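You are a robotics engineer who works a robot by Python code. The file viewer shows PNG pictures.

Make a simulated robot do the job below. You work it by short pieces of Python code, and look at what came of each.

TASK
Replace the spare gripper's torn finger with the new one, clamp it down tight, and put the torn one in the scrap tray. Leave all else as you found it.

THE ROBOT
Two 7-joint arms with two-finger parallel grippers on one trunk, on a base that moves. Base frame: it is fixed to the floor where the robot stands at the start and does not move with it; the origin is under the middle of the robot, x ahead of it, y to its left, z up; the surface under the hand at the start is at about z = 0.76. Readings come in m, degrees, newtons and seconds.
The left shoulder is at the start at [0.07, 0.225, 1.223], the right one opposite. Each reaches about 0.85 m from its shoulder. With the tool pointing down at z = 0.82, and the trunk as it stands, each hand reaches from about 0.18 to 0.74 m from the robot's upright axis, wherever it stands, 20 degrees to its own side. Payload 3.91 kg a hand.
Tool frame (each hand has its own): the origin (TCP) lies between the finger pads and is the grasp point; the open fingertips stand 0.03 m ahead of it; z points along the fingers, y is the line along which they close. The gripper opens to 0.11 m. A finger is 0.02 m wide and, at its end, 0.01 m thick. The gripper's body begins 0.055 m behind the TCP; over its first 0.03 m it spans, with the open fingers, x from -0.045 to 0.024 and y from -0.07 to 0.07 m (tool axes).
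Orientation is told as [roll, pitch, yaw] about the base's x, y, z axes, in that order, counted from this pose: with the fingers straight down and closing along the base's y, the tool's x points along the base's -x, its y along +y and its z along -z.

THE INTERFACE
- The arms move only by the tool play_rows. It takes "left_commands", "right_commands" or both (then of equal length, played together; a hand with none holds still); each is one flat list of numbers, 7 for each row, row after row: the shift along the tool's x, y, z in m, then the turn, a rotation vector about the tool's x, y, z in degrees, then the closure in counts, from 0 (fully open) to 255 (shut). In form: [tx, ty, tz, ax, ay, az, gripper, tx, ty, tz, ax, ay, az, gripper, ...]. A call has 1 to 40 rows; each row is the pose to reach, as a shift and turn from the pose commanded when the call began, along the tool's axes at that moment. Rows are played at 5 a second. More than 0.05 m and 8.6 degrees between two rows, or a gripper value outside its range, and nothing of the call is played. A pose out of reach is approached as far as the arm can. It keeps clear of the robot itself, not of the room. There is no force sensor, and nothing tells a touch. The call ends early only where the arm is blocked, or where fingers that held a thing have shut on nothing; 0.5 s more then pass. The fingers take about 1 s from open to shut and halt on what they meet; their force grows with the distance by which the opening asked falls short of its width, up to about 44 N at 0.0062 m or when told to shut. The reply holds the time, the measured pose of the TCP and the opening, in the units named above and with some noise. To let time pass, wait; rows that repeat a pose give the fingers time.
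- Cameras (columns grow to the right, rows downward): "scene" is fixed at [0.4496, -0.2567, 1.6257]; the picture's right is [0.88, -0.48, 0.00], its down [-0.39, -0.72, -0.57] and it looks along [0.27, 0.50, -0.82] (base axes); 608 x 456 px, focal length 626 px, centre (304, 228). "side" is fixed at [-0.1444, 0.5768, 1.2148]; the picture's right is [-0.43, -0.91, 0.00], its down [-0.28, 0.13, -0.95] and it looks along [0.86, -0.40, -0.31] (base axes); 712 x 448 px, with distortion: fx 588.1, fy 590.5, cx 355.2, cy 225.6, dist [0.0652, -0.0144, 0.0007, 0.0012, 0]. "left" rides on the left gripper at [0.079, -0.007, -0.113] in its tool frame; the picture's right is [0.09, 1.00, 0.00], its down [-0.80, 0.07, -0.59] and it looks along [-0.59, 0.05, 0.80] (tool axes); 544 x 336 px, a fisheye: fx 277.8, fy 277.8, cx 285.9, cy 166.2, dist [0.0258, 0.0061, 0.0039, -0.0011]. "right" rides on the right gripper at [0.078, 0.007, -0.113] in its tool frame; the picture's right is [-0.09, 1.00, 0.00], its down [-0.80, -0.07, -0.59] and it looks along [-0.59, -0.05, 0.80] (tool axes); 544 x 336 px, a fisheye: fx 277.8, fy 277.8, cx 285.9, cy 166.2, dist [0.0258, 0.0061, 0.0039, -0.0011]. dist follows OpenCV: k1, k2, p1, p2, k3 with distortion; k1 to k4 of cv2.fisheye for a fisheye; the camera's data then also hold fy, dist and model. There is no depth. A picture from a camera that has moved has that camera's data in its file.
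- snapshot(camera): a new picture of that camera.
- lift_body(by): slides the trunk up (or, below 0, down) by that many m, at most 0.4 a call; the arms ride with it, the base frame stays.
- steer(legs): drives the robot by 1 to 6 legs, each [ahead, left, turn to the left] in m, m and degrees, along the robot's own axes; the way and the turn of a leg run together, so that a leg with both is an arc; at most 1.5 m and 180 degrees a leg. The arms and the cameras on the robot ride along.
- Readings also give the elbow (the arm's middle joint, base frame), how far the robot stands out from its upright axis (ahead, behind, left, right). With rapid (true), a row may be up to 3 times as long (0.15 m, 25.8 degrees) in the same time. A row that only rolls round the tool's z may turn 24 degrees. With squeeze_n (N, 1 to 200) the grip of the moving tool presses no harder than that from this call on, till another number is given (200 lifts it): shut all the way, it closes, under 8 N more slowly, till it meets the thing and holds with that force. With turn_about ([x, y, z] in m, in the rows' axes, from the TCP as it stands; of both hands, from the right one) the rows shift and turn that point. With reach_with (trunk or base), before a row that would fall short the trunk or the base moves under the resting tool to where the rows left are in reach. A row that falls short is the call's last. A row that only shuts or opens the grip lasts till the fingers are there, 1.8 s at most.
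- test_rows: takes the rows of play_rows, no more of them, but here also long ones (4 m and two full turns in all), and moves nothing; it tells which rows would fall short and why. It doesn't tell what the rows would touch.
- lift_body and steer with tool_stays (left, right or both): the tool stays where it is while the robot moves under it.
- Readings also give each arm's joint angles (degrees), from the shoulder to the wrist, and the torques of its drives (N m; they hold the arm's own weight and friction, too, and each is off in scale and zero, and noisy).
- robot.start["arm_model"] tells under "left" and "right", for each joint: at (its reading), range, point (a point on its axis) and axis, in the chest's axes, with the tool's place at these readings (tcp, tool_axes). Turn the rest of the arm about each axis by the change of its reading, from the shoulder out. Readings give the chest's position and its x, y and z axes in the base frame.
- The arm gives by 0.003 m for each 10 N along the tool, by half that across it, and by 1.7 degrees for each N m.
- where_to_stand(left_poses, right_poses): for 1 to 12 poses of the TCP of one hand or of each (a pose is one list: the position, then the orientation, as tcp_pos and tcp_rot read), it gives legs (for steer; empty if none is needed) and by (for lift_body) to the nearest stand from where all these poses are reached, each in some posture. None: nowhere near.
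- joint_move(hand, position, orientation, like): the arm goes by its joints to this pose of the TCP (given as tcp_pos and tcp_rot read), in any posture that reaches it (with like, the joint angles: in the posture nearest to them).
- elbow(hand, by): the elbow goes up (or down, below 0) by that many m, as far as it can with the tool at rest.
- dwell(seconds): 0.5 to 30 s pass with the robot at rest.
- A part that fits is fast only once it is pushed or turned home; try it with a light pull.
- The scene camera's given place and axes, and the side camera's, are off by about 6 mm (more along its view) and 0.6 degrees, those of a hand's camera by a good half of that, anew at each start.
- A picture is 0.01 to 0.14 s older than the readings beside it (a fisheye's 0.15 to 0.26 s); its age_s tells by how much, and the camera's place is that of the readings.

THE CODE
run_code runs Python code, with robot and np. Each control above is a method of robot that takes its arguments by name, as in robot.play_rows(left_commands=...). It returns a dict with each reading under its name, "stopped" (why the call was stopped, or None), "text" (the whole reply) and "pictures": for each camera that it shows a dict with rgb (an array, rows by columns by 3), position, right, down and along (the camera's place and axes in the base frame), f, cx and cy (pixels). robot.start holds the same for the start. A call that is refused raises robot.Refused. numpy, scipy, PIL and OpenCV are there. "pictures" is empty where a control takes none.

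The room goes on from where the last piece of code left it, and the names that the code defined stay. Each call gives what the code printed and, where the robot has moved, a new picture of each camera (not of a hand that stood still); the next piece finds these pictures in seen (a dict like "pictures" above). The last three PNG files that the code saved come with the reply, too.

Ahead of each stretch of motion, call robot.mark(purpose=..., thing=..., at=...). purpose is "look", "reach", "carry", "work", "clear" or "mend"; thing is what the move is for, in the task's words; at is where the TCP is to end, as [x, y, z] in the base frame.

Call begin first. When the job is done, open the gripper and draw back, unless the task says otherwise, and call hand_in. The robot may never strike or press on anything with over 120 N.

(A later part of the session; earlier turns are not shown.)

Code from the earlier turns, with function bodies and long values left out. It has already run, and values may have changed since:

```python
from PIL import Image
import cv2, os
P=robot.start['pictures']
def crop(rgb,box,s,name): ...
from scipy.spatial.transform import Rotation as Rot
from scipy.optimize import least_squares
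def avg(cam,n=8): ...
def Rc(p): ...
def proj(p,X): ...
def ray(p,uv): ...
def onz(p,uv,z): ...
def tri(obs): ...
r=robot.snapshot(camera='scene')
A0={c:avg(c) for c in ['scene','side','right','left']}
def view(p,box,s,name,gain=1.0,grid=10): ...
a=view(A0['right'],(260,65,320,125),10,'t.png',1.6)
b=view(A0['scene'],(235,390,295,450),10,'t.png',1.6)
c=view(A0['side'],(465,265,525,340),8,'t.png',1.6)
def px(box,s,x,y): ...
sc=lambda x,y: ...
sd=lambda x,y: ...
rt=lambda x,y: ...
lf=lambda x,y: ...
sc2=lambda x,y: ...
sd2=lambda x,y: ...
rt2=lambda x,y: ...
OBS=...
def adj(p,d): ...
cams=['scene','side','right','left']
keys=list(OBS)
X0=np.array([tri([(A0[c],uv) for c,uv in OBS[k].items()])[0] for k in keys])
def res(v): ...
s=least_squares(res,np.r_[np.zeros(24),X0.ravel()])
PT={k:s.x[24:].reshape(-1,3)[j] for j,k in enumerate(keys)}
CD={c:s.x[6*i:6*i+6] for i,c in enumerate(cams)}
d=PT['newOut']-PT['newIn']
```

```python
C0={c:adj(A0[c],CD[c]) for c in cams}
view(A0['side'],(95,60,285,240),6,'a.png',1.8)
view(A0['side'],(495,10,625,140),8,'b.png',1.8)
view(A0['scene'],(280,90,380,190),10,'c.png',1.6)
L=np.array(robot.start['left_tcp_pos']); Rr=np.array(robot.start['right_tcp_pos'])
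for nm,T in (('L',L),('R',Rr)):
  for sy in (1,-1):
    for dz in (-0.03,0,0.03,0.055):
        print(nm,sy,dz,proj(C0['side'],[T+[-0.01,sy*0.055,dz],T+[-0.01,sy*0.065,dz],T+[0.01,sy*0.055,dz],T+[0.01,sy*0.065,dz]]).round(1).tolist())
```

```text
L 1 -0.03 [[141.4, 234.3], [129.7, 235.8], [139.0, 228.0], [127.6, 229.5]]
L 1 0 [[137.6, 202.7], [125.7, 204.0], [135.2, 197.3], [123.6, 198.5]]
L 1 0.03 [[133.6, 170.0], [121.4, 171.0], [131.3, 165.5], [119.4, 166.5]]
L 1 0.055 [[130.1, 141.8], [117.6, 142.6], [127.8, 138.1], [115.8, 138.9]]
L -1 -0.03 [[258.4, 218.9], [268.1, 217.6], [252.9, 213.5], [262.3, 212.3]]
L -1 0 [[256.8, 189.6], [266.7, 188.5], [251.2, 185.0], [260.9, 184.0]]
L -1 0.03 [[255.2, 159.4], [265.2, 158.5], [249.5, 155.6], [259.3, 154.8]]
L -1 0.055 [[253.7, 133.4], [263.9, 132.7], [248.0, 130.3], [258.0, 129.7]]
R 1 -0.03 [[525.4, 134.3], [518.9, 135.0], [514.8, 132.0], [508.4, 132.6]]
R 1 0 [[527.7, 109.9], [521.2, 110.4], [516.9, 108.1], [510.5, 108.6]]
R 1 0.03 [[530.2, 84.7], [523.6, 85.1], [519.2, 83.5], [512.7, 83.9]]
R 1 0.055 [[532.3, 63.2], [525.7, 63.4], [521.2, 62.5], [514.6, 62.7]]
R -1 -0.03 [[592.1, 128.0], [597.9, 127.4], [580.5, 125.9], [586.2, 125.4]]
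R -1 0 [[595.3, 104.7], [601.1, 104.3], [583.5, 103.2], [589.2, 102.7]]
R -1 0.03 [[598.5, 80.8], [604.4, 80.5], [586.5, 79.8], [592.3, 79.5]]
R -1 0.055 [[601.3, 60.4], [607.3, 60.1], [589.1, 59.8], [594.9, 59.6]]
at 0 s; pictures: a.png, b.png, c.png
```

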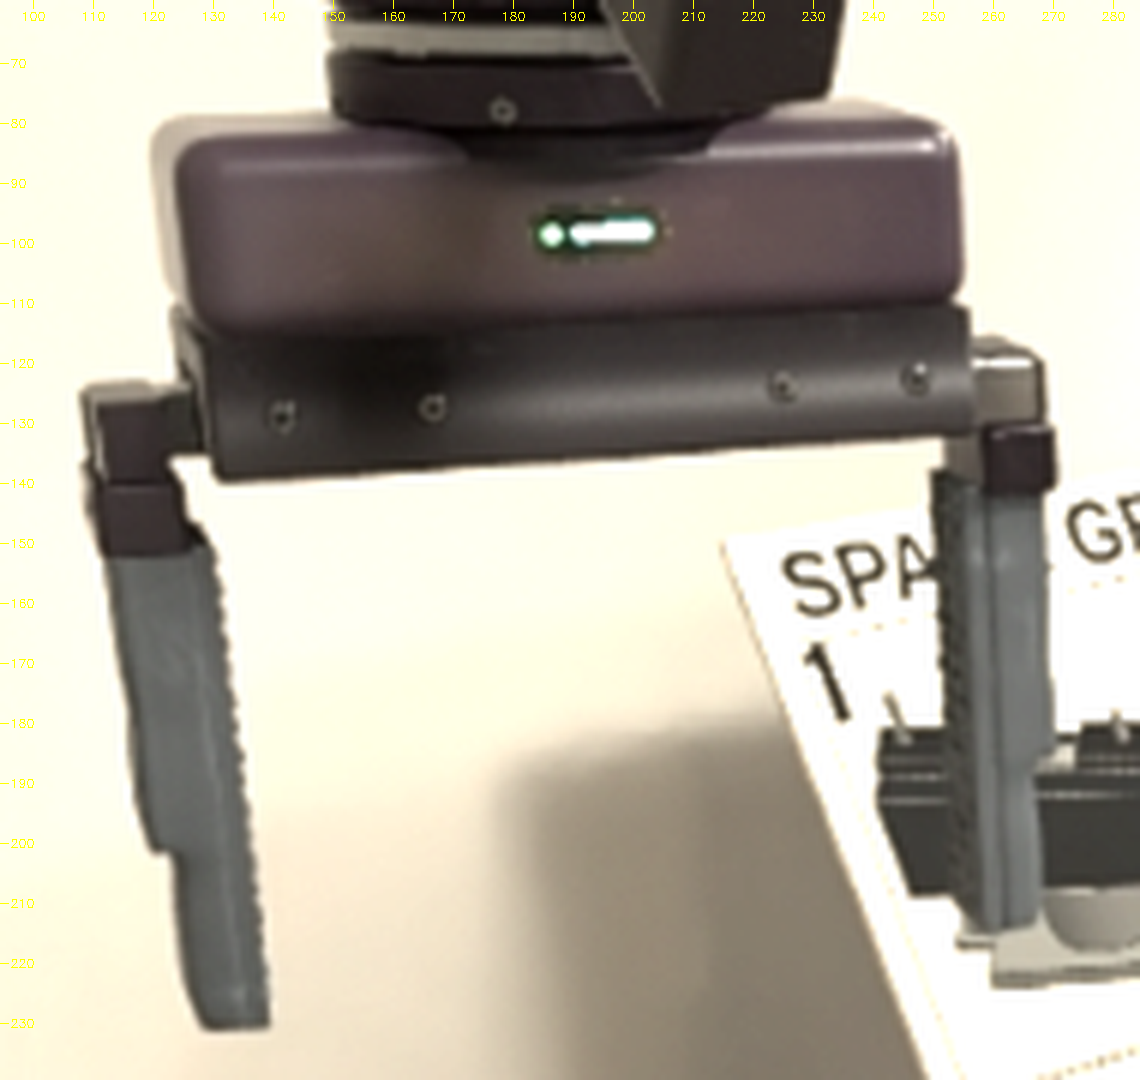

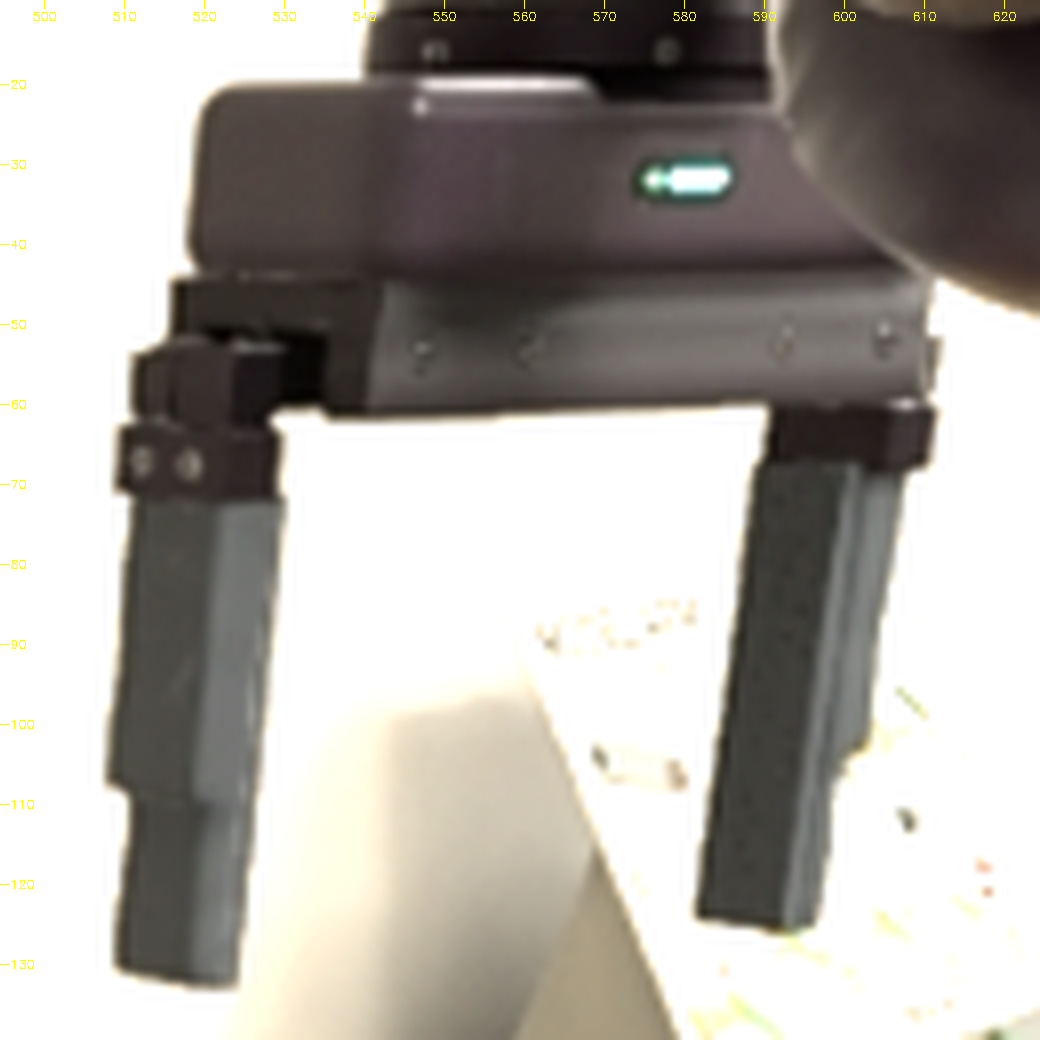

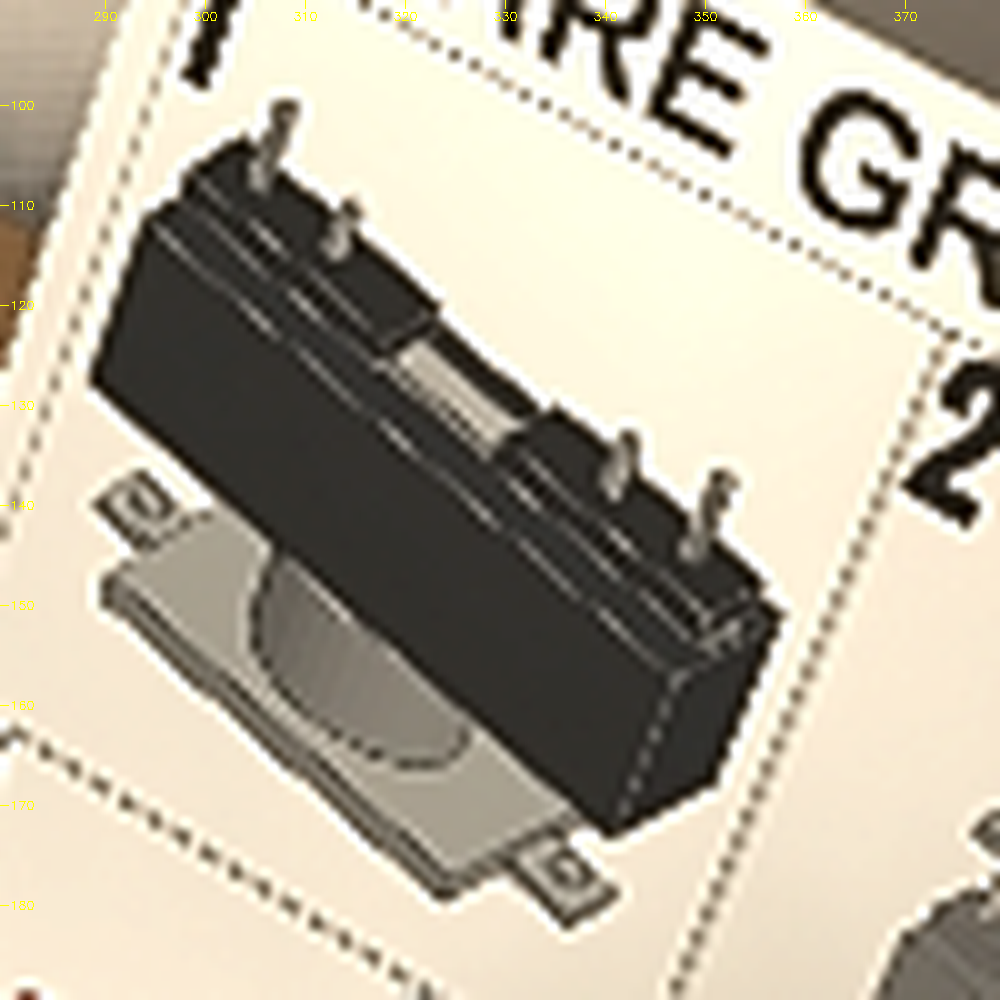

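```python
ctr=(PT['nutT']+PT['nutG'])/2; ang=np.radians(113.0)
U=np.array([np.cos(ang),np.sin(ang),0]); V=np.array([np.sin(ang),-np.cos(ang),0]); Z=np.array([0,0,1.])
def uvz(X): d=np.array(X)-ctr; return np.array([d@U,d@V,X[2]]).round(4)
def W(u,v,z): return np.array([ctr[0],ctr[1],0])+u*U+v*V+z*Z
for nm,o in {'sheetTL':{'scene':(303,60),'side':(216,150)},'sheetTR':{'scene':(571,204),'side':(386,122)},'sheetBR':{'scene':(462,377),'side':(438,256)},'sheetBL':{'scene':(247,227),'left':(193,167)},'tableC':{'side':(578,294),'right':(184,111)}}.items():
    X,e=tri([(C0[c],np.array(uv)) for c,uv in o.items()]); print(nm,X.round(3),uvz(X),e)
for uv in [(176,170),(216,136),(237,210)]:
    X=onz(C0['scene'],uv,0.79); print('tray',X.round(3),uvz(X))
for uv in [(202,172),(277,149),(296,196),(225,213)]:
    X=onz(C0['left'],uv,0.79); print('trayL',X.round(3),uvz(X))
for uv in [(149,332),(229,298),(272,318),(190,357)]:
    X=onz(C0['side'],uv,0.79); print('trayS',X.round(3),uvz(X))
R0=np.diag([-1.,1,-1])
def Rof(rpy): return Rot.from_euler('xyz',rpy,degrees=True).as_matrix()@R0
def rpyof(R): return Rot.from_matrix(R@R0.T).as_euler('xyz',degrees=True)
AM=robot.start['arm_model']
def fk(h,q,rd=robot.start,allp=False):
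    m=AM[h]; R=np.eye(3); t=np.zeros(3); pts=[]
    for i in range(7):
        p=np.array(m['point'][i]); a=np.array(m['axis'][i]); pts.append(R@p+t)
        Ri=Rot.from_rotvec(a/np.linalg.norm(a)*np.radians(q[i]-m['at'][i])).as_matrix()
        t=R@(p-Ri@p)+t; R=R@Ri
    Cc=np.array(rd['chest axes']).T; c=np.array(rd['chest position'])
    T=Cc@(R@np.array(m['tcp'])+t)+c; RT=Cc@R@np.array(m['tool_axes']).T
    if allp: return T,RT,np.array([Cc@p+c for p in pts])
    return T,RT
print(fk('left',AM['left']['at']))
def ik(h,T,R,q0,w=1e-4):
    lo,hi=np.array(AM[h]['range']).T; lo=lo.copy(); hi=hi.copy(); lo[6]=-720; hi[6]=720
    def f(q):
        t,r=fk(h,q); return np.r_[(t-T)*10,Rot.from_matrix(r@R.T).as_rotvec(),w*(q-q0)]
    s=least_squares(f,np.clip(q0,lo+1,hi-1),bounds=(lo,hi)); return s.x.round(1),np.abs(s.fun[:6]).max().round(4)
q0=np.array(AM['left']['at'])
for nm,T,y in [('nut',PT['nutT']+[0,0,0.02],-67),('new',PT['newTop']+[0,0,0.005],-66),('set',W(-0.17,0,0.797),-67),('set2',W(-0.23,0,0.797),-67),('tray',[0.63,0.39,0.85],-67)]:
    print(nm,np.round(T,3),ik('left',np.array(T),Rof([0,0,y]),q0))
print(robot.where_to_stand(left_poses=[[0.5616,0.2133,0.914,0,0,113],list(W(-0.17,0,0.797))+[0,0,113],list(W(-0.23,0,0.797))+[0,0,113],[0.5436,-0.01,0.846,0,0,-66],[0.63,0.39,0.85,0,0,113]])['text'])
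```

```text
sheetTL [0.792 0.379 1.029] [-0.0096  0.2764  1.0293] [array([-0. , -1.1]), array([0.7, 0.8])]
sheetTR [ 0.948 -0.009  1.031] [-0.4273  0.2689  1.0311] [array([-0.1,  1. ]), array([-0.4, -0.4])]
sheetBR [ 0.812 -0.064  0.77 ] [-0.425   0.1226  0.7703] [array([-0.1,  0.4]), array([-0.2, -0.1])]
sheetBL [0.654 0.322 0.769] [-0.0075  0.1274  0.7687] [array([-0.3,  0.5]), array([0.2, 0.5])]
tableC [ 0.556 -0.188  0.769] [-0.4395 -0.162   0.7687] [array([-0.4, -0.1]), array([-0.3, -0.2])]
tray [0.592 0.479 0.79 ] [0.1601 0.1321 0.79  ]
tray [0.687 0.52  0.79 ] [0.1612 0.2352 0.79  ]
tray [0.65  0.348 0.79 ] [0.0178 0.1339 0.79  ]
trayL [0.646 0.346 0.79 ] [0.0172 0.1293 0.79  ]
trayL [0.586 0.478 0.79 ] [0.1622 0.1254 0.79  ]
trayL [0.687 0.521 0.79 ] [0.1619 0.2357 0.79  ]
trayL [0.748 0.383 0.79 ] [0.0117 0.2376 0.79  ]
trayS [0.69  0.518 0.79 ] [0.1581 0.2367 0.79  ]
trayS [0.754 0.384 0.79 ] [0.0104 0.2436 0.79  ]
trayS [0.654 0.342 0.79 ] [0.01   0.1351 0.79  ]
trayS [0.592 0.476 0.79 ] [0.1581 0.1311 0.79  ]
(array([0.4096603 , 0.47566076, 1.06653586]), array([[-1.00002030e+00, -1.88100000e-04,  2.30000000e-03],
       [-2.12760000e-04,  1.00000748e+00,  1.20000000e-03],
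       [-2.29956000e-03,  1.20070000e-03, -1.00002778e+00]]))
nut [0.562 0.213 0.914] (array([-66. , 147. ,  42.8,  89.5, -48.6,  18.2,  79.8]), np.float64(0.1034))
new [ 0.544 -0.01   0.846] (array([-66. , 147. ,  38.3, 109.5, -12.9,   0.5,  96.5]), np.float64(0.6816))
set [0.6   0.123 0.797] (array([-66. , 147. ,  27.2, 100. , -10.9,   2.5,  88. ]), np.float64(0.7238))
set2 [0.623 0.068 0.797] (array([-66. , 147. ,  30.6, 101. ,  -9.4,   1.4,  89.3]), np.float64(0.9326))
tray [0.63 0.39 0.85] (array([-66. , 147. ,  12.8,  75.5, -16. ,  21.5,  76.3]), np.float64(0.2871))
legs: [[0.15, 0.0, 0.0]]
by: 0.0
at 0 s; pictures: scene, side
```

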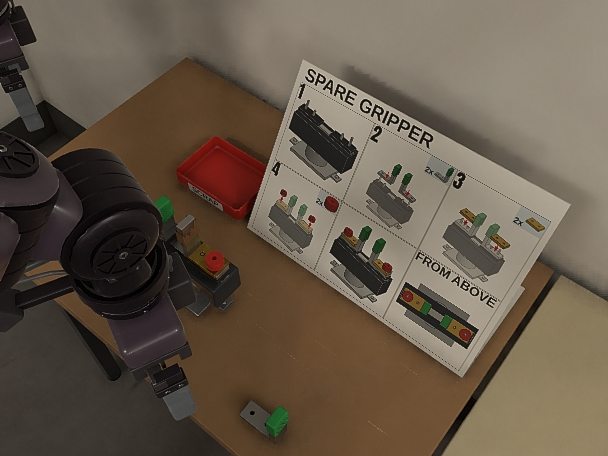

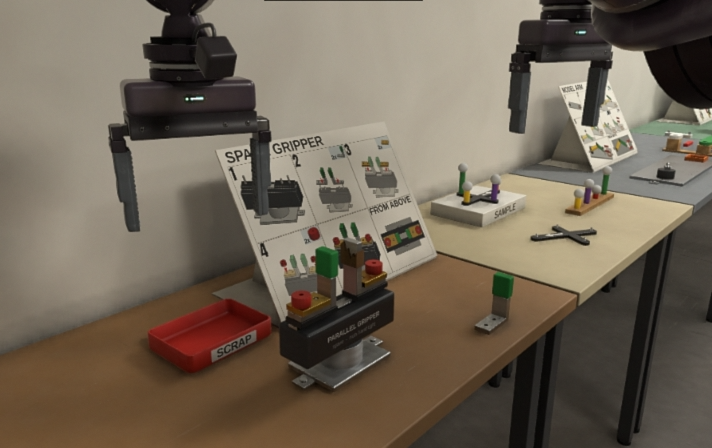

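```python
import time
def rows_to(T0,R0_,poses,grips):
    out=[]
    for (T,R),g in zip(poses,grips):
        out+=list(R0_.T@(np.array(T)-T0))+list(Rot.from_matrix(R0_.T@R).as_rotvec(degrees=True))+[g]
    return [float(x) for x in out]
TL=np.array(robot.start['left_tcp_pos']); TR=np.array(robot.start['right_tcp_pos'])
for h,T0 in (('left',TL),('right',TR)):
  for nm,T,y in [('nut',PT['nutT']+[0,0,0.02],0),('nut',PT['nutT']+[0,0,0.02],-67),('torn',PT['tornTop']+[0,0,0.005],-67),('new',PT['newTop']+[0,0,0.005],-66),('set',W(-0.17,0,0.797),-67),('tray',[0.66,0.44,0.85],-67)]:
    r=robot.test_rows(**{h+'_commands':rows_to(T0,R0,[(T,Rof([0,0,y]))],[0])})
    print(h,nm,r['text'])
```

```text
left nut left hand would fall short: row 1 (row 1: joint 1, 2 at its end (1 is at the shoulder); short by 0.042 m and 0.0 degrees; another posture of the arm reaches the last pose; with reach_with the robot looks for a place from which the rows are in reach)
left nut left hand would fall short: row 1 (row 1: joint 1, 2 at its end (1 is at the shoulder); short by 0.039 m and 8.0 degrees; another posture of the arm reaches the last pose; with reach_with the robot looks for a place from which the rows are in reach)
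left torn every row is in reach
left new left hand would fall short: row 1 (row 1: joint 1, 2 at its end (1 is at the shoulder); short by 0.218 m and 26.0 degrees; the last pose is in reach with the trunk moved by 0.1 m; with reach_with the robot looks for a place from which the rows are in reach)
left set left hand would fall short: row 1 (row 1: joint 1, 2 at its end (1 is at the shoulder); short by 0.182 m and 25.0 degrees; another posture of the arm reaches the last pose; with reach_with the robot looks for a place from which the rows are in reach)
left tray left hand would fall short: row 1 (row 1: joint 1, 2 at its end (1 is at the shoulder); short by 0.102 m and 21.0 degrees; another posture of the arm reaches the last pose; with reach_with the robot looks for a place from which the rows are in reach)
right nut right hand would fall short: row 1 (row 1: the arm would meet the robot's body; short by 0.174 m and 0.0 degrees; no clear posture reaches the last pose from here; it does with the base 0.071 m ahead and 0.071 to the left; it does with the tool turned by [30.0, 0.0, 0.0] degrees about the base axes; with reach_with the robot looks for a place from which the rows are in reach)
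right nut right hand would fall short: row 1 (row 1: the arm would meet the robot's body; short by 0.156 m and 33.0 degrees; no clear posture reaches the last pose from here; it does with the base 0.141 m ahead and 0.141 to the left; it does with the tool turned by [28.0, -11.0, 0.0] degrees about the base axes; with reach_with the robot looks for a place from which the rows are in reach)
right torn right hand would fall short: row 1 (row 1: the arm would meet the robot's body; short by 0.182 m and 39.0 degrees; no clear posture reaches the last pose from here; it does with the base 0.141 m ahead and 0.141 to the left; it does with the tool turned by [28.0, -11.0, 0.0] degrees about the base axes; with reach_with the robot looks for a place from which the rows are in reach)
right new every row is in reach
right set right hand would fall short: row 1 (row 1: the arm would meet the robot's body; short by 0.114 m and 21.0 degrees; no clear posture reaches the last pose from here; it does with the base 0.071 m ahead and 0.071 to the left; it does with the tool turned by [28.0, -11.0, 0.0] degrees about the base axes; with reach_with the robot looks for a place from which the rows are in reach)
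right tray right hand would fall short: row 1 (row 1: the arm would meet the robot's body; short by 0.428 m and 53.0 degrees; no clear posture reaches the last pose from here; it does with the base 0.318 m ahead and 0.318 to the left; with reach_with the robot looks for a place from which the rows are in reach)
at 0 s; pictures: scene, side
```

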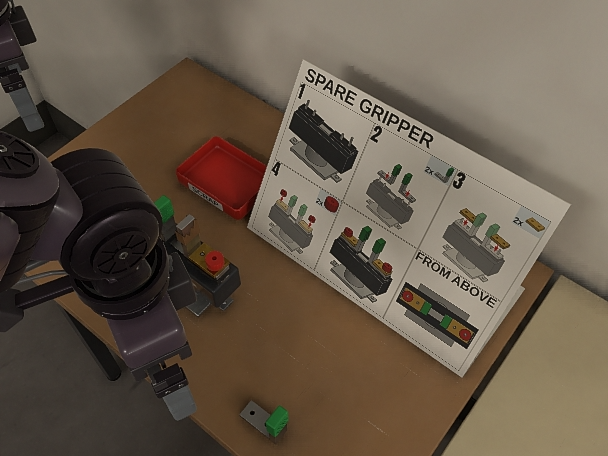

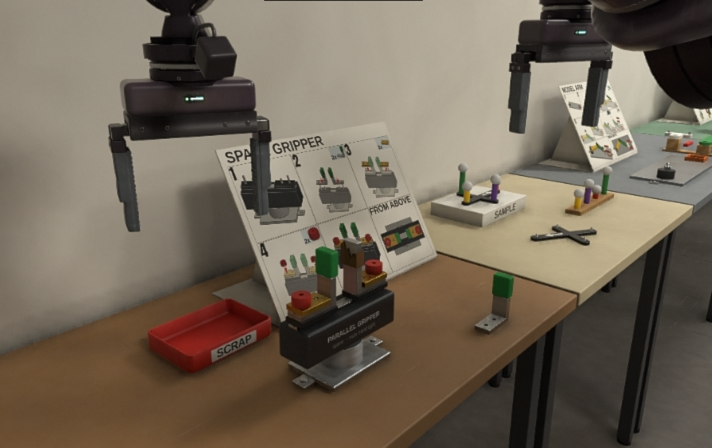

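```python
for uv in [(45,105),(80,135)]: print('wall',uvz(onz(C0['scene'],uv,0.04)))
for uv in [(505,55),(505,5)]: print('wallL',uvz(onz(C0['left'],uv,0.0)))
def rel(T,yaw,st):
    b=W(st[0],st[1],0); Rz=Rot.from_euler('z',-st[2],degrees=True).as_matrix()
    return Rz@(np.array(T)-b)-[0,0,st[3]], Rof([0,0,yaw-st[2]])
seq=[('above',W(-0.072,0,1.0),113),('nut',W(-0.072,0,0.914),113),('set',W(-0.23,0,0.797),113),('set',W(-0.17,0,0.797),113),('torn',W(-0.025,0,0.945),113),('torn',W(-0.025,0,1.04),113),('tray',W(0.11,0.175,1.0),113),('tray',W(0.11,0.175,0.85),113),('up',W(0.0,0,1.0),113),('new',W(-0.27,-0.104,0.846),113)]
for st in [(0.1,-0.46,23,0),(0.1,-0.46,23,0.1),(0.05,-0.46,40,0.0),(0.05,-0.46,40,0.1),(0.0,-0.47,50,0.1)]:
    print(st); q=np.array(AM['right']['at'],float)
    for nm,T,y in seq:
        t,R=rel(T,y,st); q,e=ik('right',t,R,q); print('  ',nm,t.round(3),q,e)
    r=robot.test_rows(right_commands=rows_to(TR,R0,[rel(T,st[2]-30,st) for nm,T,y in seq],[0]*len(seq))); print(r['text'])
```

```text
wall [1.3009 0.4282 0.04  ]
wall [1.0871 0.4107 0.04  ]
wallL [1.2417 0.3971 0.    ]
wallL [1.2453 0.1434 0.    ]
(0.1, -0.46, 23, 0)
   above [ 0.46  -0.172  1.   ] [ 138.6   23.6 -147.   111.9  -44.7   29.5 -282.3] 0.0001
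   nut [ 0.46  -0.172  0.914] [ 124.7   23.2 -147.   108.3  -42.1   18.6 -283.2] 0.0
   set [ 0.46  -0.33   0.797] [ 105.1   45.8 -147.    94.1  -43.5    7.5 -313.9] 0.0
   set [ 0.46  -0.27   0.797] [ 102.8   39.7 -142.7   96.5  -45.     5.2 -305.7] 0.0
   torn [ 0.46  -0.125  0.945] [ 116.4   26.8 -126.8  105.7  -60.7   16.3 -284.5] 0.0
   torn [ 0.46  -0.125  1.04 ] [ 127.3   28.6 -122.   106.8  -68.7   27.3 -285.8] 0.0
   tray [0.635 0.01  1.   ] [ 104.1  -20.5 -147.    29.5  -63.3   59.3 -301.8] 0.0041
   tray [0.635 0.01  0.85 ] [  84.   -21.1 -147.    19.   -54.6   46.4 -300. ] 0.0375
   up [ 0.46 -0.1   1.  ] [ 125.7   22.  -127.4  106.2  -59.5   25.5 -279.9] 0.0001
   new [ 0.356 -0.37   0.846] [ 119.1   75.7 -147.   115.4  -61.1   -5.5 -325.2] 0.0001
right hand would fall short: row 3, 4, 5, 8, 10 (row 3: joint 3, 7 at its end (1 is at the shoulder); short by 0.14 m and 0.0 degrees; another posture of the arm reaches the last pose; with reach_with the robot looks for a place from which the rows are in reach)
(0.1, -0.46, 23, 0.1)
   above [ 0.46  -0.172  0.9  ] [ 122.4   23.  -147.   107.4  -41.7   17.  -283.5] 0.0001
   nut [ 0.46  -0.172  0.814] [ 108.    21.1 -147.    99.3  -38.3    9.5 -286.1] 0.0
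   set [ 0.46  -0.33   0.697] [  88.1   37.7 -147.    79.7  -32.1    7.2 -313.2] 0.0
   set [ 0.46  -0.27   0.697] [  87.    32.2 -143.6   81.8  -34.9    4.1 -306.9] 0.0
   torn [ 0.46  -0.125  0.845] [ 103.4   23.3 -130.8   98.8  -53.4    7.1 -286.7] 0.0
   torn [ 0.46  -0.125  0.94 ] [ 115.    27.1 -126.   105.4  -61.4   15.3 -285. ] 0.0
   tray [0.635 0.01  0.9  ] [  90.7  -21.2 -147.    22.5  -58.7   51.  -301. ] 0.0136
   tray [0.635 0.01  0.75 ] [  71.   -19.9 -147.    13.2  -42.5   36.2 -297.2] 0.1283
   up [ 0.46 -0.1   0.9 ] [ 114.5   18.  -133.8  102.6  -50.7   15.5 -279.1] 0.0001
   new [ 0.356 -0.37   0.746] [  98.3   63.8 -147.   103.9  -40.7   -6.9 -325. ] 0.0001
right hand would fall short: row 3, 4, 5, 7, 8, 9, 10 (row 3: joint 3, 7 at its end (1 is at the shoulder); short by 0.156 m and 0.0 degrees; another posture of the arm reaches the last pose; with reach_with the robot looks for a place from which the rows are in reach)
(0.05, -0.46, 40, 0.0)
   above [ 0.404 -0.251  1.   ] [ 142.9   46.4 -147.   123.3  -60.4   20.8 -278.3] 0.0001
   nut [ 0.404 -0.251  0.914] [ 127.3   45.9 -147.   119.8  -53.9    8.8 -279.1] 0.0
   set [ 0.358 -0.402  0.797] [ 109.6   74.3 -147.   106.9  -52.    -5.2 -314.9] 0.0
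   set [ 0.376 -0.345  0.797] [ 104.7   64.3 -142.7  109.   -50.6   -5.8 -303.4] 0.0
   torn [ 0.418 -0.206  0.945] [ 117.3   46.  -126.4  117.4  -67.4    9.4 -275.8] 0.0
   torn [ 0.418 -0.206  1.04 ] [ 128.7   47.4 -120.6  118.6  -77.3   21.8 -276.3] 0.0
   tray [ 0.625 -0.128  1.   ] [ 112.5    5.9 -135.    57.4  -64.7   41.1 -291.2] 0.0001
   tray [ 0.625 -0.128  0.85 ] [  94.7    3.4 -137.3   48.8  -53.9   32.8 -288.7] 0.0
   up [ 0.425 -0.182  1.   ] [ 128.9   39.4 -129.5  117.7  -65.4   20.  -270.7] 0.0001
   new [ 0.247 -0.41   0.846] [ 102.   108.3 -125.4  126.4  -72.5  -17.1 -326.4] 0.0001
right hand would fall short: row 1, 2, 3, 4, 5, 7, 8, 10 (row 1: joint 3, 7 at its end (1 is at the shoulder); short by 0.025 m and 2.0 degrees; another posture of the arm reaches the last pose; with reach_with the robot looks for a place from which the rows are in reach)
(0.05, -0.46, 40, 0.1)
   above [ 0.404 -0.251  0.9  ] [ 124.7   45.6 -147.   118.8  -52.6    7.1 -279.5] 0.0001
   nut [ 0.404 -0.251  0.814] [ 109.1   41.9 -147.   110.6  -44.3   -0.5 -281.8] 0.0
   set [ 0.358 -0.402  0.697] [  89.    60.2 -147.    93.2  -32.2   -3.2 -311.5] 0.0
   set [ 0.376 -0.345  0.697] [  86.8   53.  -143.    94.8  -34.6   -5.9 -303.3] 0.0
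   torn [ 0.418 -0.206  0.845] [ 103.6   42.  -130.8  110.2  -57.    -0.8 -278.7] 0.0
   torn [ 0.418 -0.206  0.94 ] [ 116.1   46.2 -125.9  117.1  -67.4    8.5 -276. ] 0.0
   tray [ 0.625 -0.128  0.9  ] [ 101.2    5.2 -135.9   53.9  -57.4   34.3 -288.7] 0.0001
   tray [ 0.625 -0.128  0.75 ] [  78.6   -4.7 -147.    28.9  -44.1   38.1 -286.6] 0.0001
   up [ 0.425 -0.182  0.9  ] [ 120.6   31.7 -141.7  114.4  -49.2   10.6 -268.4] 0.0001
   new [ 0.247 -0.41   0.746] [  98.8   92.5 -147.   114.2  -44.5  -18.2 -328.7] 0.0001
right hand would fall short: row 1, 2, 3, 4, 5, 7, 8, 9, 10 (row 1: joint 3, 7 at its end (1 is at the shoulder); short by 0.04 m and 3.0 degrees; another posture of the arm reaches the last pose; with reach_with the robot looks for a place from which the rows are in reach)
(0.0, -0.47, 50, 0.1)
   above [ 0.386 -0.278  0.9  ] [ 125.7   54.3 -147.   121.4  -57.3    4.  -274.9] 0.0001
   nut [ 0.386 -0.278  0.814] [ 109.5   49.7 -147.   113.2  -46.7   -3.3 -277.3] 0.0
   set [ 0.314 -0.418  0.697] [  88.6   69.  -147.    98.   -32.    -7.3 -307.8] 0.0
   set [ 0.342 -0.365  0.697] [  86.1   60.5 -142.8   98.8  -34.3   -9.2 -298.7] 0.0
   torn [ 0.407 -0.236  0.845] [ 103.5   48.7 -130.7  112.2  -58.5   -2.7 -273.5] 0.0
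   torn [ 0.407 -0.236  0.94 ] [ 116.2   53.  -125.7  119.2  -70.2    6.7 -270.6] 0.0
   tray [ 0.625 -0.195  0.9  ] [ 101.3   14.  -134.    56.4  -59.5   31.1 -286.4] 0.0001
   tray [ 0.625 -0.195  0.75 ] [  79.8    4.3 -141.5   33.2  -46.4   33.7 -285.3] 0.0001
   up [ 0.419 -0.213  0.9  ] [ 118.    41.3 -137.9  115.5  -56.     7.2 -265.4] 0.0001
   new [ 0.204 -0.407  0.746] [  90.4  100.9 -141.6  118.8  -42.6  -22.1 -324.8] 0.0001
right hand would fall short: row 1, 2, 3, 4, 5, 7, 8, 9, 10 (row 1: joint 3, 7 at its end (1 is at the shoulder); short by 0.083 m and 6.0 degrees; another posture of the arm reaches the last pose; with reach_with the robot looks for a place from which the rows are in reach)
at 0 s; pictures: scene, side
```

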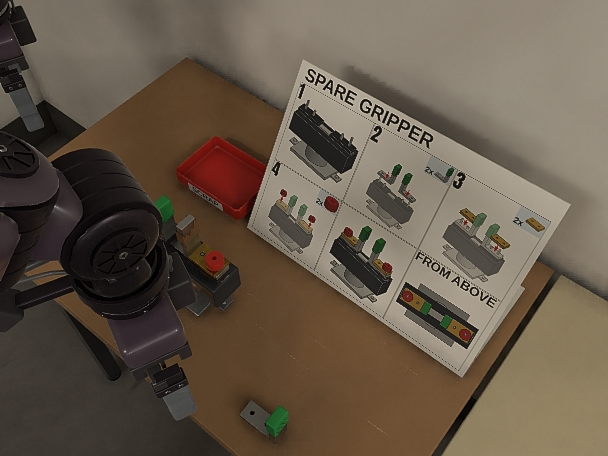

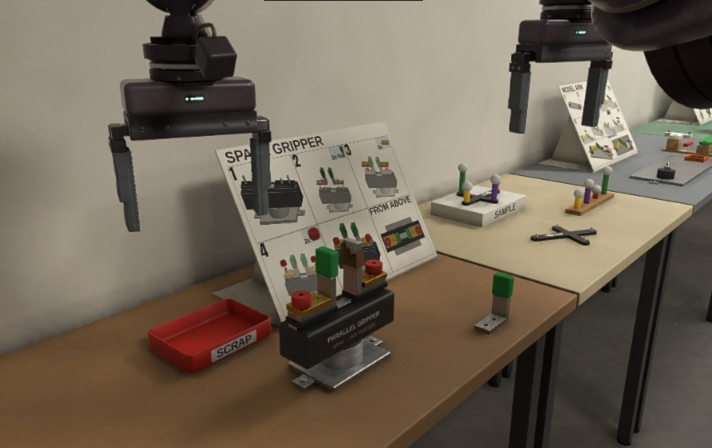

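```python
for st in [(0.05,-0.43,30,0),(0.05,-0.44,30,0),(0.03,-0.44,33,0)]:
    print(st, W(st[0],st[1],0))
    s1=[(W(-0.072,0,1.05),-70),(W(-0.072,0,1.02),-160),(W(-0.072,0,1.0),-247),(W(-0.072,0,0.914),-325),(W(-0.072,0,0.914),-200),(W(-0.072,0,0.914),-100),(W(-0.072,0,0.914),0)]
    s2=[(W(-0.072,0,1.05),-70),(W(-0.072,0,1.02),-160),(W(-0.072,0,1.0),-247),(W(-0.22,0,0.797),-247),(W(-0.17,0,0.797),-247),(W(-0.025,0,0.945),-247),(W(-0.025,0,1.04),-247),(W(0.1,0.18,1.0),-270),(W(0.1,0.18,0.85),-270),(W(0.05,0.05,1.02),-220),(W(-0.2,-0.08,1.0),-120),(W(-0.27,-0.104,0.846),-66),(W(-0.2,-0.08,1.0),-150),(W(-0.025,0,1.0),-247),(W(-0.025,0,0.945),-247)]
    for s_ in (s1,s2):
        r=robot.test_rows(right_commands=rows_to(TR,R0,[rel(T,y,st) for T,y in s_],[0]*len(s_))); print(r['text'])
print({k:v for k,v in r.items() if k!='pictures'})
```

```text
(0.05, -0.43, 30, 0) [0.11809664 0.15757793 0.        ]
right hand would fall short: row 2, 3, 4, 5, 6 (row 2: joint 3, 7 at its end (1 is at the shoulder); short by 0.021 m and 186.0 degrees; another posture of the arm reaches the last pose; with reach_with the robot looks for a place from which the rows are in reach)
right hand would fall short: row 2, 3, 4, 5, 6, 7, 8, 9, 10, 11, 14, 15 (row 2: joint 3, 7 at its end (1 is at the shoulder); short by 0.021 m and 186.0 degrees; another posture of the arm reaches the last pose; with reach_with the robot looks for a place from which the rows are in reach)
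(0.05, -0.44, 30, 0) [0.10889159 0.15367062 0.        ]
right hand would fall short: row 2, 6, 7 (row 2: joint 3, 7 at its end (1 is at the shoulder); short by 0.021 m and 187.0 degrees; another posture of the arm reaches the last pose; with reach_with the robot looks for a place from which the rows are in reach)
right hand would fall short: row 2, 11, 12, 13, 14 (row 2: joint 3, 7 at its end (1 is at the shoulder); short by 0.021 m and 187.0 degrees; another posture of the arm reaches the last pose; with reach_with the robot looks for a place from which the rows are in reach)
(0.03, -0.44, 33, 0) [0.11670621 0.13526052 0.        ]
right hand would fall short: row 2, 3, 4, 5, 6 (row 2: joint 3, 7 at its end (1 is at the shoulder); short by 0.02 m and 184.0 degrees; another posture of the arm reaches the last pose; with reach_with the robot looks for a place from which the rows are in reach)
right hand would fall short: row 2, 3, 4, 5, 6, 7, 8, 9, 10, 11, 13 (row 2: joint 3, 7 at its end (1 is at the shoulder); short by 0.02 m and 184.0 degrees; another posture of the arm reaches the last pose; with reach_with the robot looks for a place from which the rows are in reach)
{'stopped': None, 'text': 'right hand would fall short: row 2, 3, 4, 5, 6, 7, 8, 9, 10, 11, 13 (row 2: joint 3, 7 at its end (1 is at the shoulder); short by 0.02 m and 184.0 degrees; another posture of the arm reaches the last pose; with reach_with the robot looks for a place from which the rows are in reach)', 'right hand would fall short': 'row 2, 3, 4, 5, 6, 7, 8, 9, 10, 11, 13 (row 2: joint 3, 7 at its end (1 is at the shoulder); short by 0.02 m and 184.0 degrees; another posture of the arm reaches the last pose; with reach_with the robot looks for a place from which the rows are in reach)'}
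at 0 s; pictures: scene, side
```

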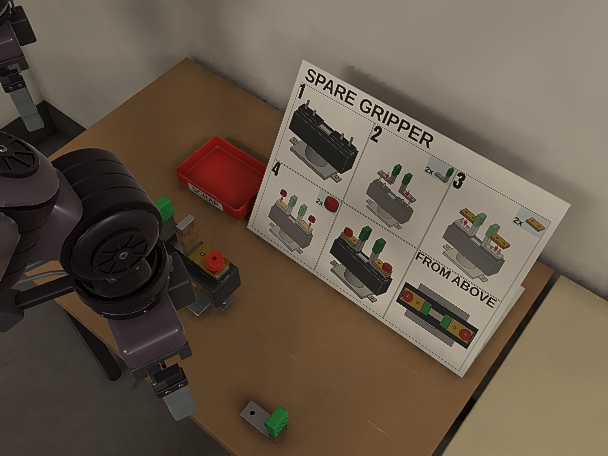

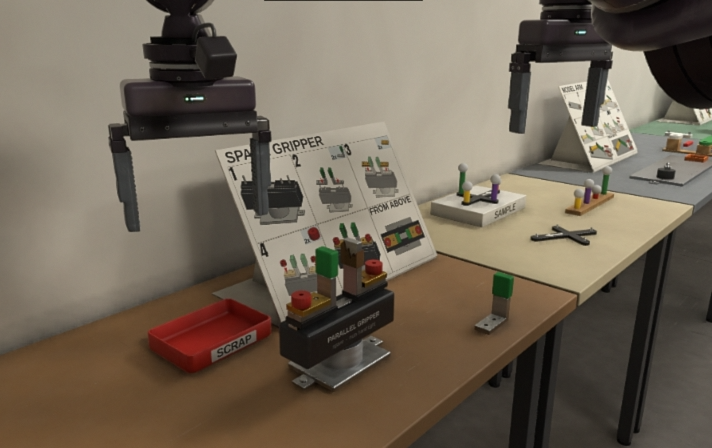

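```python
def vrows(s_,st):
    out=[]
    for T,y in s_:
        t,R=rel(T,y,st); out+=list(R0.T@(t-TR))+[0,0,-(y-st[2]),0]
    return [float(x) for x in out]
for st in [(0.05,-0.43,30,0),(0.05,-0.44,30,0),(0.03,-0.44,33,0),(0.03,-0.42,26,0)]:
    print(st, W(st[0],st[1],0))
    for s_ in (s1,s2[:12],s2[:2]+s2[11:]):
        try:
            r=robot.test_rows(right_commands=vrows(s_,st)); print(r['text'])
        except robot.Refused as e: print(e)
```

```text
(0.05, -0.43, 30, 0) [0.11809664 0.15757793 0.        ]
every row is in reach
every row is in reach
every row is in reach
(0.05, -0.44, 30, 0) [0.10889159 0.15367062 0.        ]
every row is in reach
every row is in reach
every row is in reach
(0.03, -0.44, 33, 0) [0.11670621 0.13526052 0.        ]
every row is in reach
every row is in reach
every row is in reach
(0.03, -0.42, 26, 0) [0.13511631 0.14307514 0.        ]
every row is in reach
right hand would fall short: row 9 (row 9: the arm would meet the robot's body; short by 0.013 m and 0.0 degrees; another posture of the arm reaches the last pose; with reach_with the robot looks for a place from which the rows are in reach)
every row is in reach
at 0 s; pictures: scene, side
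```

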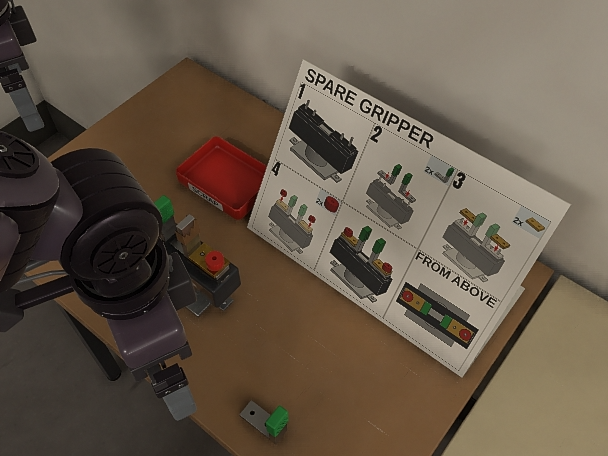

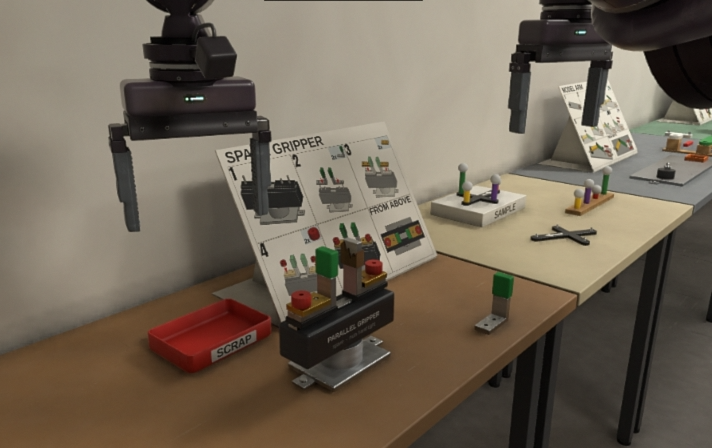

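```python
robot.mark(purpose='reach',thing='thumb nut of the torn finger',at=[0.491,0.388,1.117])
r=robot.steer(legs=[[0.1516,0.1223,30]]); print(r['text']); last=r
print(r['pictures'].keys())
```

```text
t: 2.3
left_tcp_pos: [0.2325, 0.7827, 1.0631]
left_tcp_rot: [-0.1, 0.2, 30.2]
left_gripper_width: 0.11
left_joint angles: [-13.8, 115.6, 12.2, 98.7, -82.9, 24.1, 106.1]
left_joint torques: [10.23, 12.34, 8.41, -2.27, -0.15, 0.12, 0.11]
left_elbow: [-0.0289, 0.6477, 1.3478]
right_tcp_pos: [0.4922, 0.3936, 1.1162]
right_tcp_rot: [-0.2, 0.3, 30.3]
right_gripper_width: 0.1101
right_joint angles: [146.5, 2.6, -128.0, 99.6, -45.9, 50.2, -172.3]
right_joint torques: [13.33, 5.82, 4.8, -7.03, -0.2, -0.15, -0.05]
right_elbow: [0.4426, 0.0915, 1.4678]
trunk travel left (down, up): [-0.718, 0.222]
robot x, y, heading: [0.1178, 0.1593, 30.1]
stands out: [0.491, 0.265, 0.57, 0.29]
chest position: [0.1173, 0.164, 1.2221]
chest axes: [[0.8644, 0.5027, -0.004], [-0.5027, 0.8644, -0.0031], [0.0019, 0.0047, 1.0]]
dict_keys([])
at 2 s; pictures: scene, right, left, side
```

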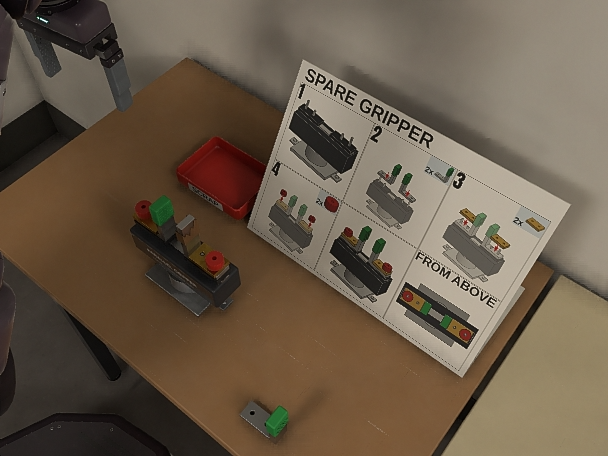

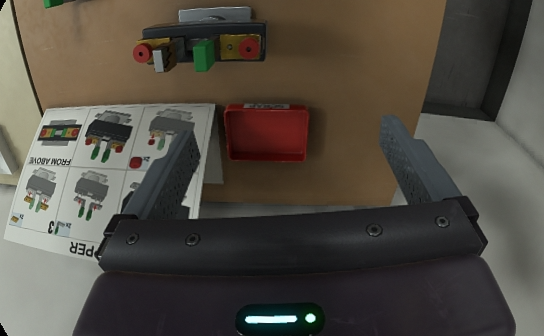

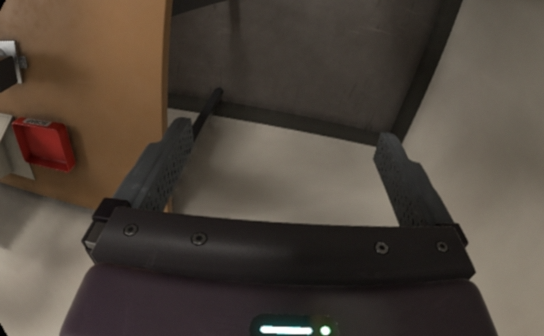

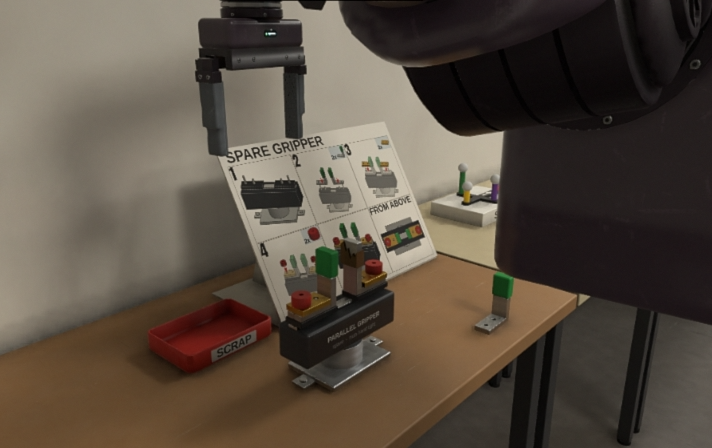

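```python
ps=[robot.snapshot(camera='right') for i in range(6)]
print(ps[0].keys())
for q in ps: p=q['pictures']['right']; print(p['position'],p['right'],p['along'])
A1={c:avg(c) for c in ['scene','side','right']}
def mount(p,T,rpy):
    R=Rof(rpy); return R.T@(p['position']-T), R.T@Rc(p)
print(mount(P['right'],TR,robot.start['right_tcp_rot']))
print(mount(A0['right'],TR,robot.start['right_tcp_rot']))
print(mount(A1['right'],np.array(last['right_tcp_pos']),last['right_tcp_rot']))
view(A1['right'],(125,0,275,85),8,'a.png',1.6)
view(A1['scene'],(120,185,250,325),8,'b.png',1.6)
```

```text
dict_keys(['stopped', 'text', 'taken', 'pictures'])
[0.4194 0.3609 1.2279] [-0.4265  0.9045 -0.0035] [ 0.5377  0.2505 -0.805 ]
[0.4194 0.3609 1.2279] [-0.4265  0.9045 -0.0035] [ 0.5377  0.2505 -0.805 ]
[0.4194 0.3609 1.2279] [-0.4265  0.9045 -0.0035] [ 0.5377  0.2505 -0.805 ]
[0.4194 0.3609 1.2279] [-0.4265  0.9045 -0.0035] [ 0.5377  0.2505 -0.805 ]
[0.4194 0.3609 1.2279] [-0.4265  0.9045 -0.0035] [ 0.5377  0.2505 -0.805 ]
[0.4194 0.3609 1.2279] [-0.4265  0.9045 -0.0035] [ 0.5377  0.2505 -0.805 ]
(array([ 0.0796,  0.0064, -0.1124]), array([[-8.60036397e-02, -8.00967752e-01, -5.92498130e-01],
       [ 9.96294819e-01, -6.90917500e-02, -5.12148739e-02],
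       [ 8.47297544e-05, -5.94707483e-01,  8.03942164e-01]]))
(array([ 0.0796,  0.0064, -0.1124]), array([[-8.60036397e-02, -8.00967752e-01, -5.92498130e-01],
       [ 9.96294819e-01, -6.90917500e-02, -5.12148739e-02],
       [ 8.47297544e-05, -5.94707483e-01,  8.03942164e-01]]))
(array([ 0.07993702,  0.00810807, -0.11131196]), array([[-8.81175605e-02, -7.98984625e-01, -5.94860374e-01],
       [ 9.96109968e-01, -7.09646788e-02, -5.22393061e-02],
       [-4.75672959e-04, -5.97149549e-01,  8.02129784e-01]]))
at 2 s; pictures: a.png, b.png
```

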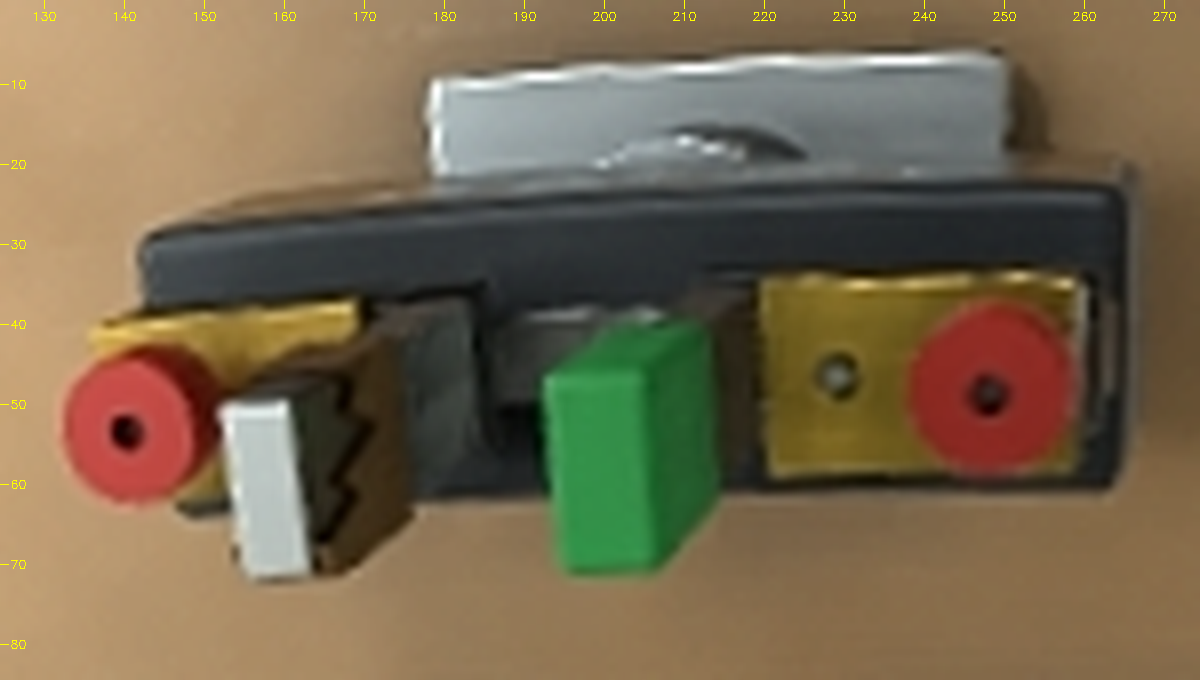

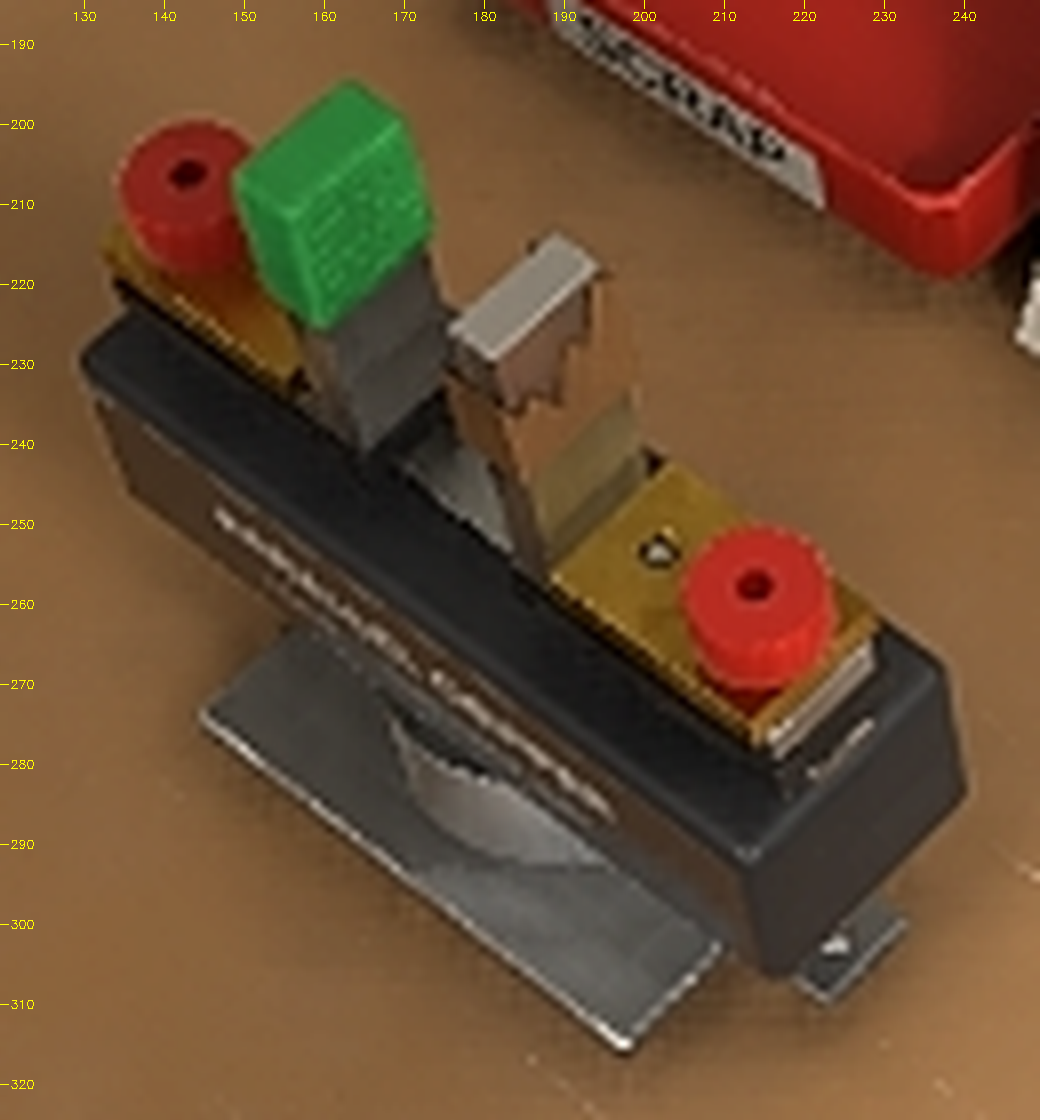

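```python
MP=np.array([0.0783,0.0068,-0.113]); MR=R0.T@Rc(P['right'])
def hand(p=None):
    if p is None: p=robot.snapshot(camera='right')['pictures']['right']
    R=Rc(p)@MR.T; return p['position']-R@MP,R
def G(w): return float(np.clip(255*(1-w/0.11),0,255))
class S: pass
S.T,S.R=hand(); S.yaw=rpyof(S.R)[2]; S.g=0.0
print(S.T,rpyof(S.R))
def Ryaw(y,tilt=(0,0)): return Rot.from_rotvec([tilt[0],tilt[1],0],degrees=True).as_matrix()@Rof([0,0,y])
S.tilt=Rot.from_matrix(S.R@Rof([0,0,S.yaw]).T).as_rotvec(degrees=True)[:2]
LOG=[]
def report(r):
    T,R=hand(); tl=Rot.from_matrix(R@Rof([0,0,S.yaw]).T).as_rotvec(degrees=True)
    print('t',r['t'],'stopped',r['stopped'],'| cmd',S.T.round(4),round(S.yaw,1),'| cam-hand',T.round(4),'err mm',((T-S.T)*1000).round(1),'rot',tl.round(2),'| read',r['right_tcp_pos'],r['right_tcp_rot'],'w',r['right_gripper_width'])
    print('   q',r['right_joint angles'],'tau',r['right_joint torques'],'chest z',r['chest position'][2])
    LOG.append((r,T,R,S.T.copy(),S.yaw))
    if r['stopped'] or 'short' in r['text']: print(r['text'])
def play(pts,**kw):
    # pts: list of (T,yaw,g,tilt)
    R0_=Ryaw(S.yaw,S.tilt); out=[]
    for T,y,g,tl in pts:
        if np.allclose(tl,S.tilt): rv=np.array([0,0,-(y-S.yaw)])
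        else:
            assert abs(y-S.yaw)<179; rv=Rot.from_matrix(R0_.T@Ryaw(y,tl)).as_rotvec(degrees=True)
        out+=list(R0_.T@(np.array(T)-S.T))+list(rv)+[g]
    out=[float(x) for x in out]
    t=robot.test_rows(right_commands=out)
    assert 'every row' in t['text'],t['text']
    r=robot.play_rows(right_commands=out,**kw)
    T,y,g,tl=pts[-1]; S.T=np.array(T,float); S.yaw=y; S.g=g; S.tilt=np.array(tl,float)
    report(r); return r
def line(T,yaw=None,g=None,tilt=None,step=0.035,astep=8.3,n=None,start=None):
    T0,y0,g0,t0=start if start is not None else (S.T,S.yaw,S.g,S.tilt)
    T=np.array(T,float); yaw=y0 if yaw is None else yaw; g=g0 if g is None else g; tilt=np.array(t0 if tilt is None else tilt,float)
    n=n or max(1,int(np.ceil(max(np.linalg.norm(T-T0)/step,abs(yaw-y0)/astep)-1e-9)))
    return [(T0+(T-T0)*k/n,y0+(yaw-y0)*k/n,g,t0+(tilt-t0)*k/n) for k in range(1,n+1)]
def chain(*segs):
    pts=[]
    for sg in segs: pts+=line(start=pts[-1] if pts else None,**sg)
    return pts
nut=PT['nutT'].copy()
robot.mark(purpose='reach',thing='thumb nut of the torn finger',at=[nut[0],nut[1],0.914])
r=play(line([nut[0],nut[1],1.02],-95,G(0.040),tilt=(0,0)))
A2={'right':avg('right')}
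view(A2['right'],(160,0,400,170),5,'a.png',1.5)
```

```text
[0.4904774  0.39394803 1.11475425] [-0.18362992  0.12321657 30.17897546]
t 6.6 stopped None | cmd [0.5616 0.2133 1.02  ] -95.0 | cam-hand [0.5613 0.2094 1.0191] err mm [-0.3 -3.9 -0.9] rot [ 0.04  0.13 -0.12] | read [0.5627, 0.2095, 1.0205] [-0.2, -0.1, -94.9] w 0.0401
   q [132.9, 41.5, -128.3, 121.8, -67.3, 22.3, -70.7] tau [12.65, -1.79, 7.53, -3.91, -0.2, -0.16, -0.06] chest z 1.223
at 7 s; pictures: scene, right, side, a.png
```

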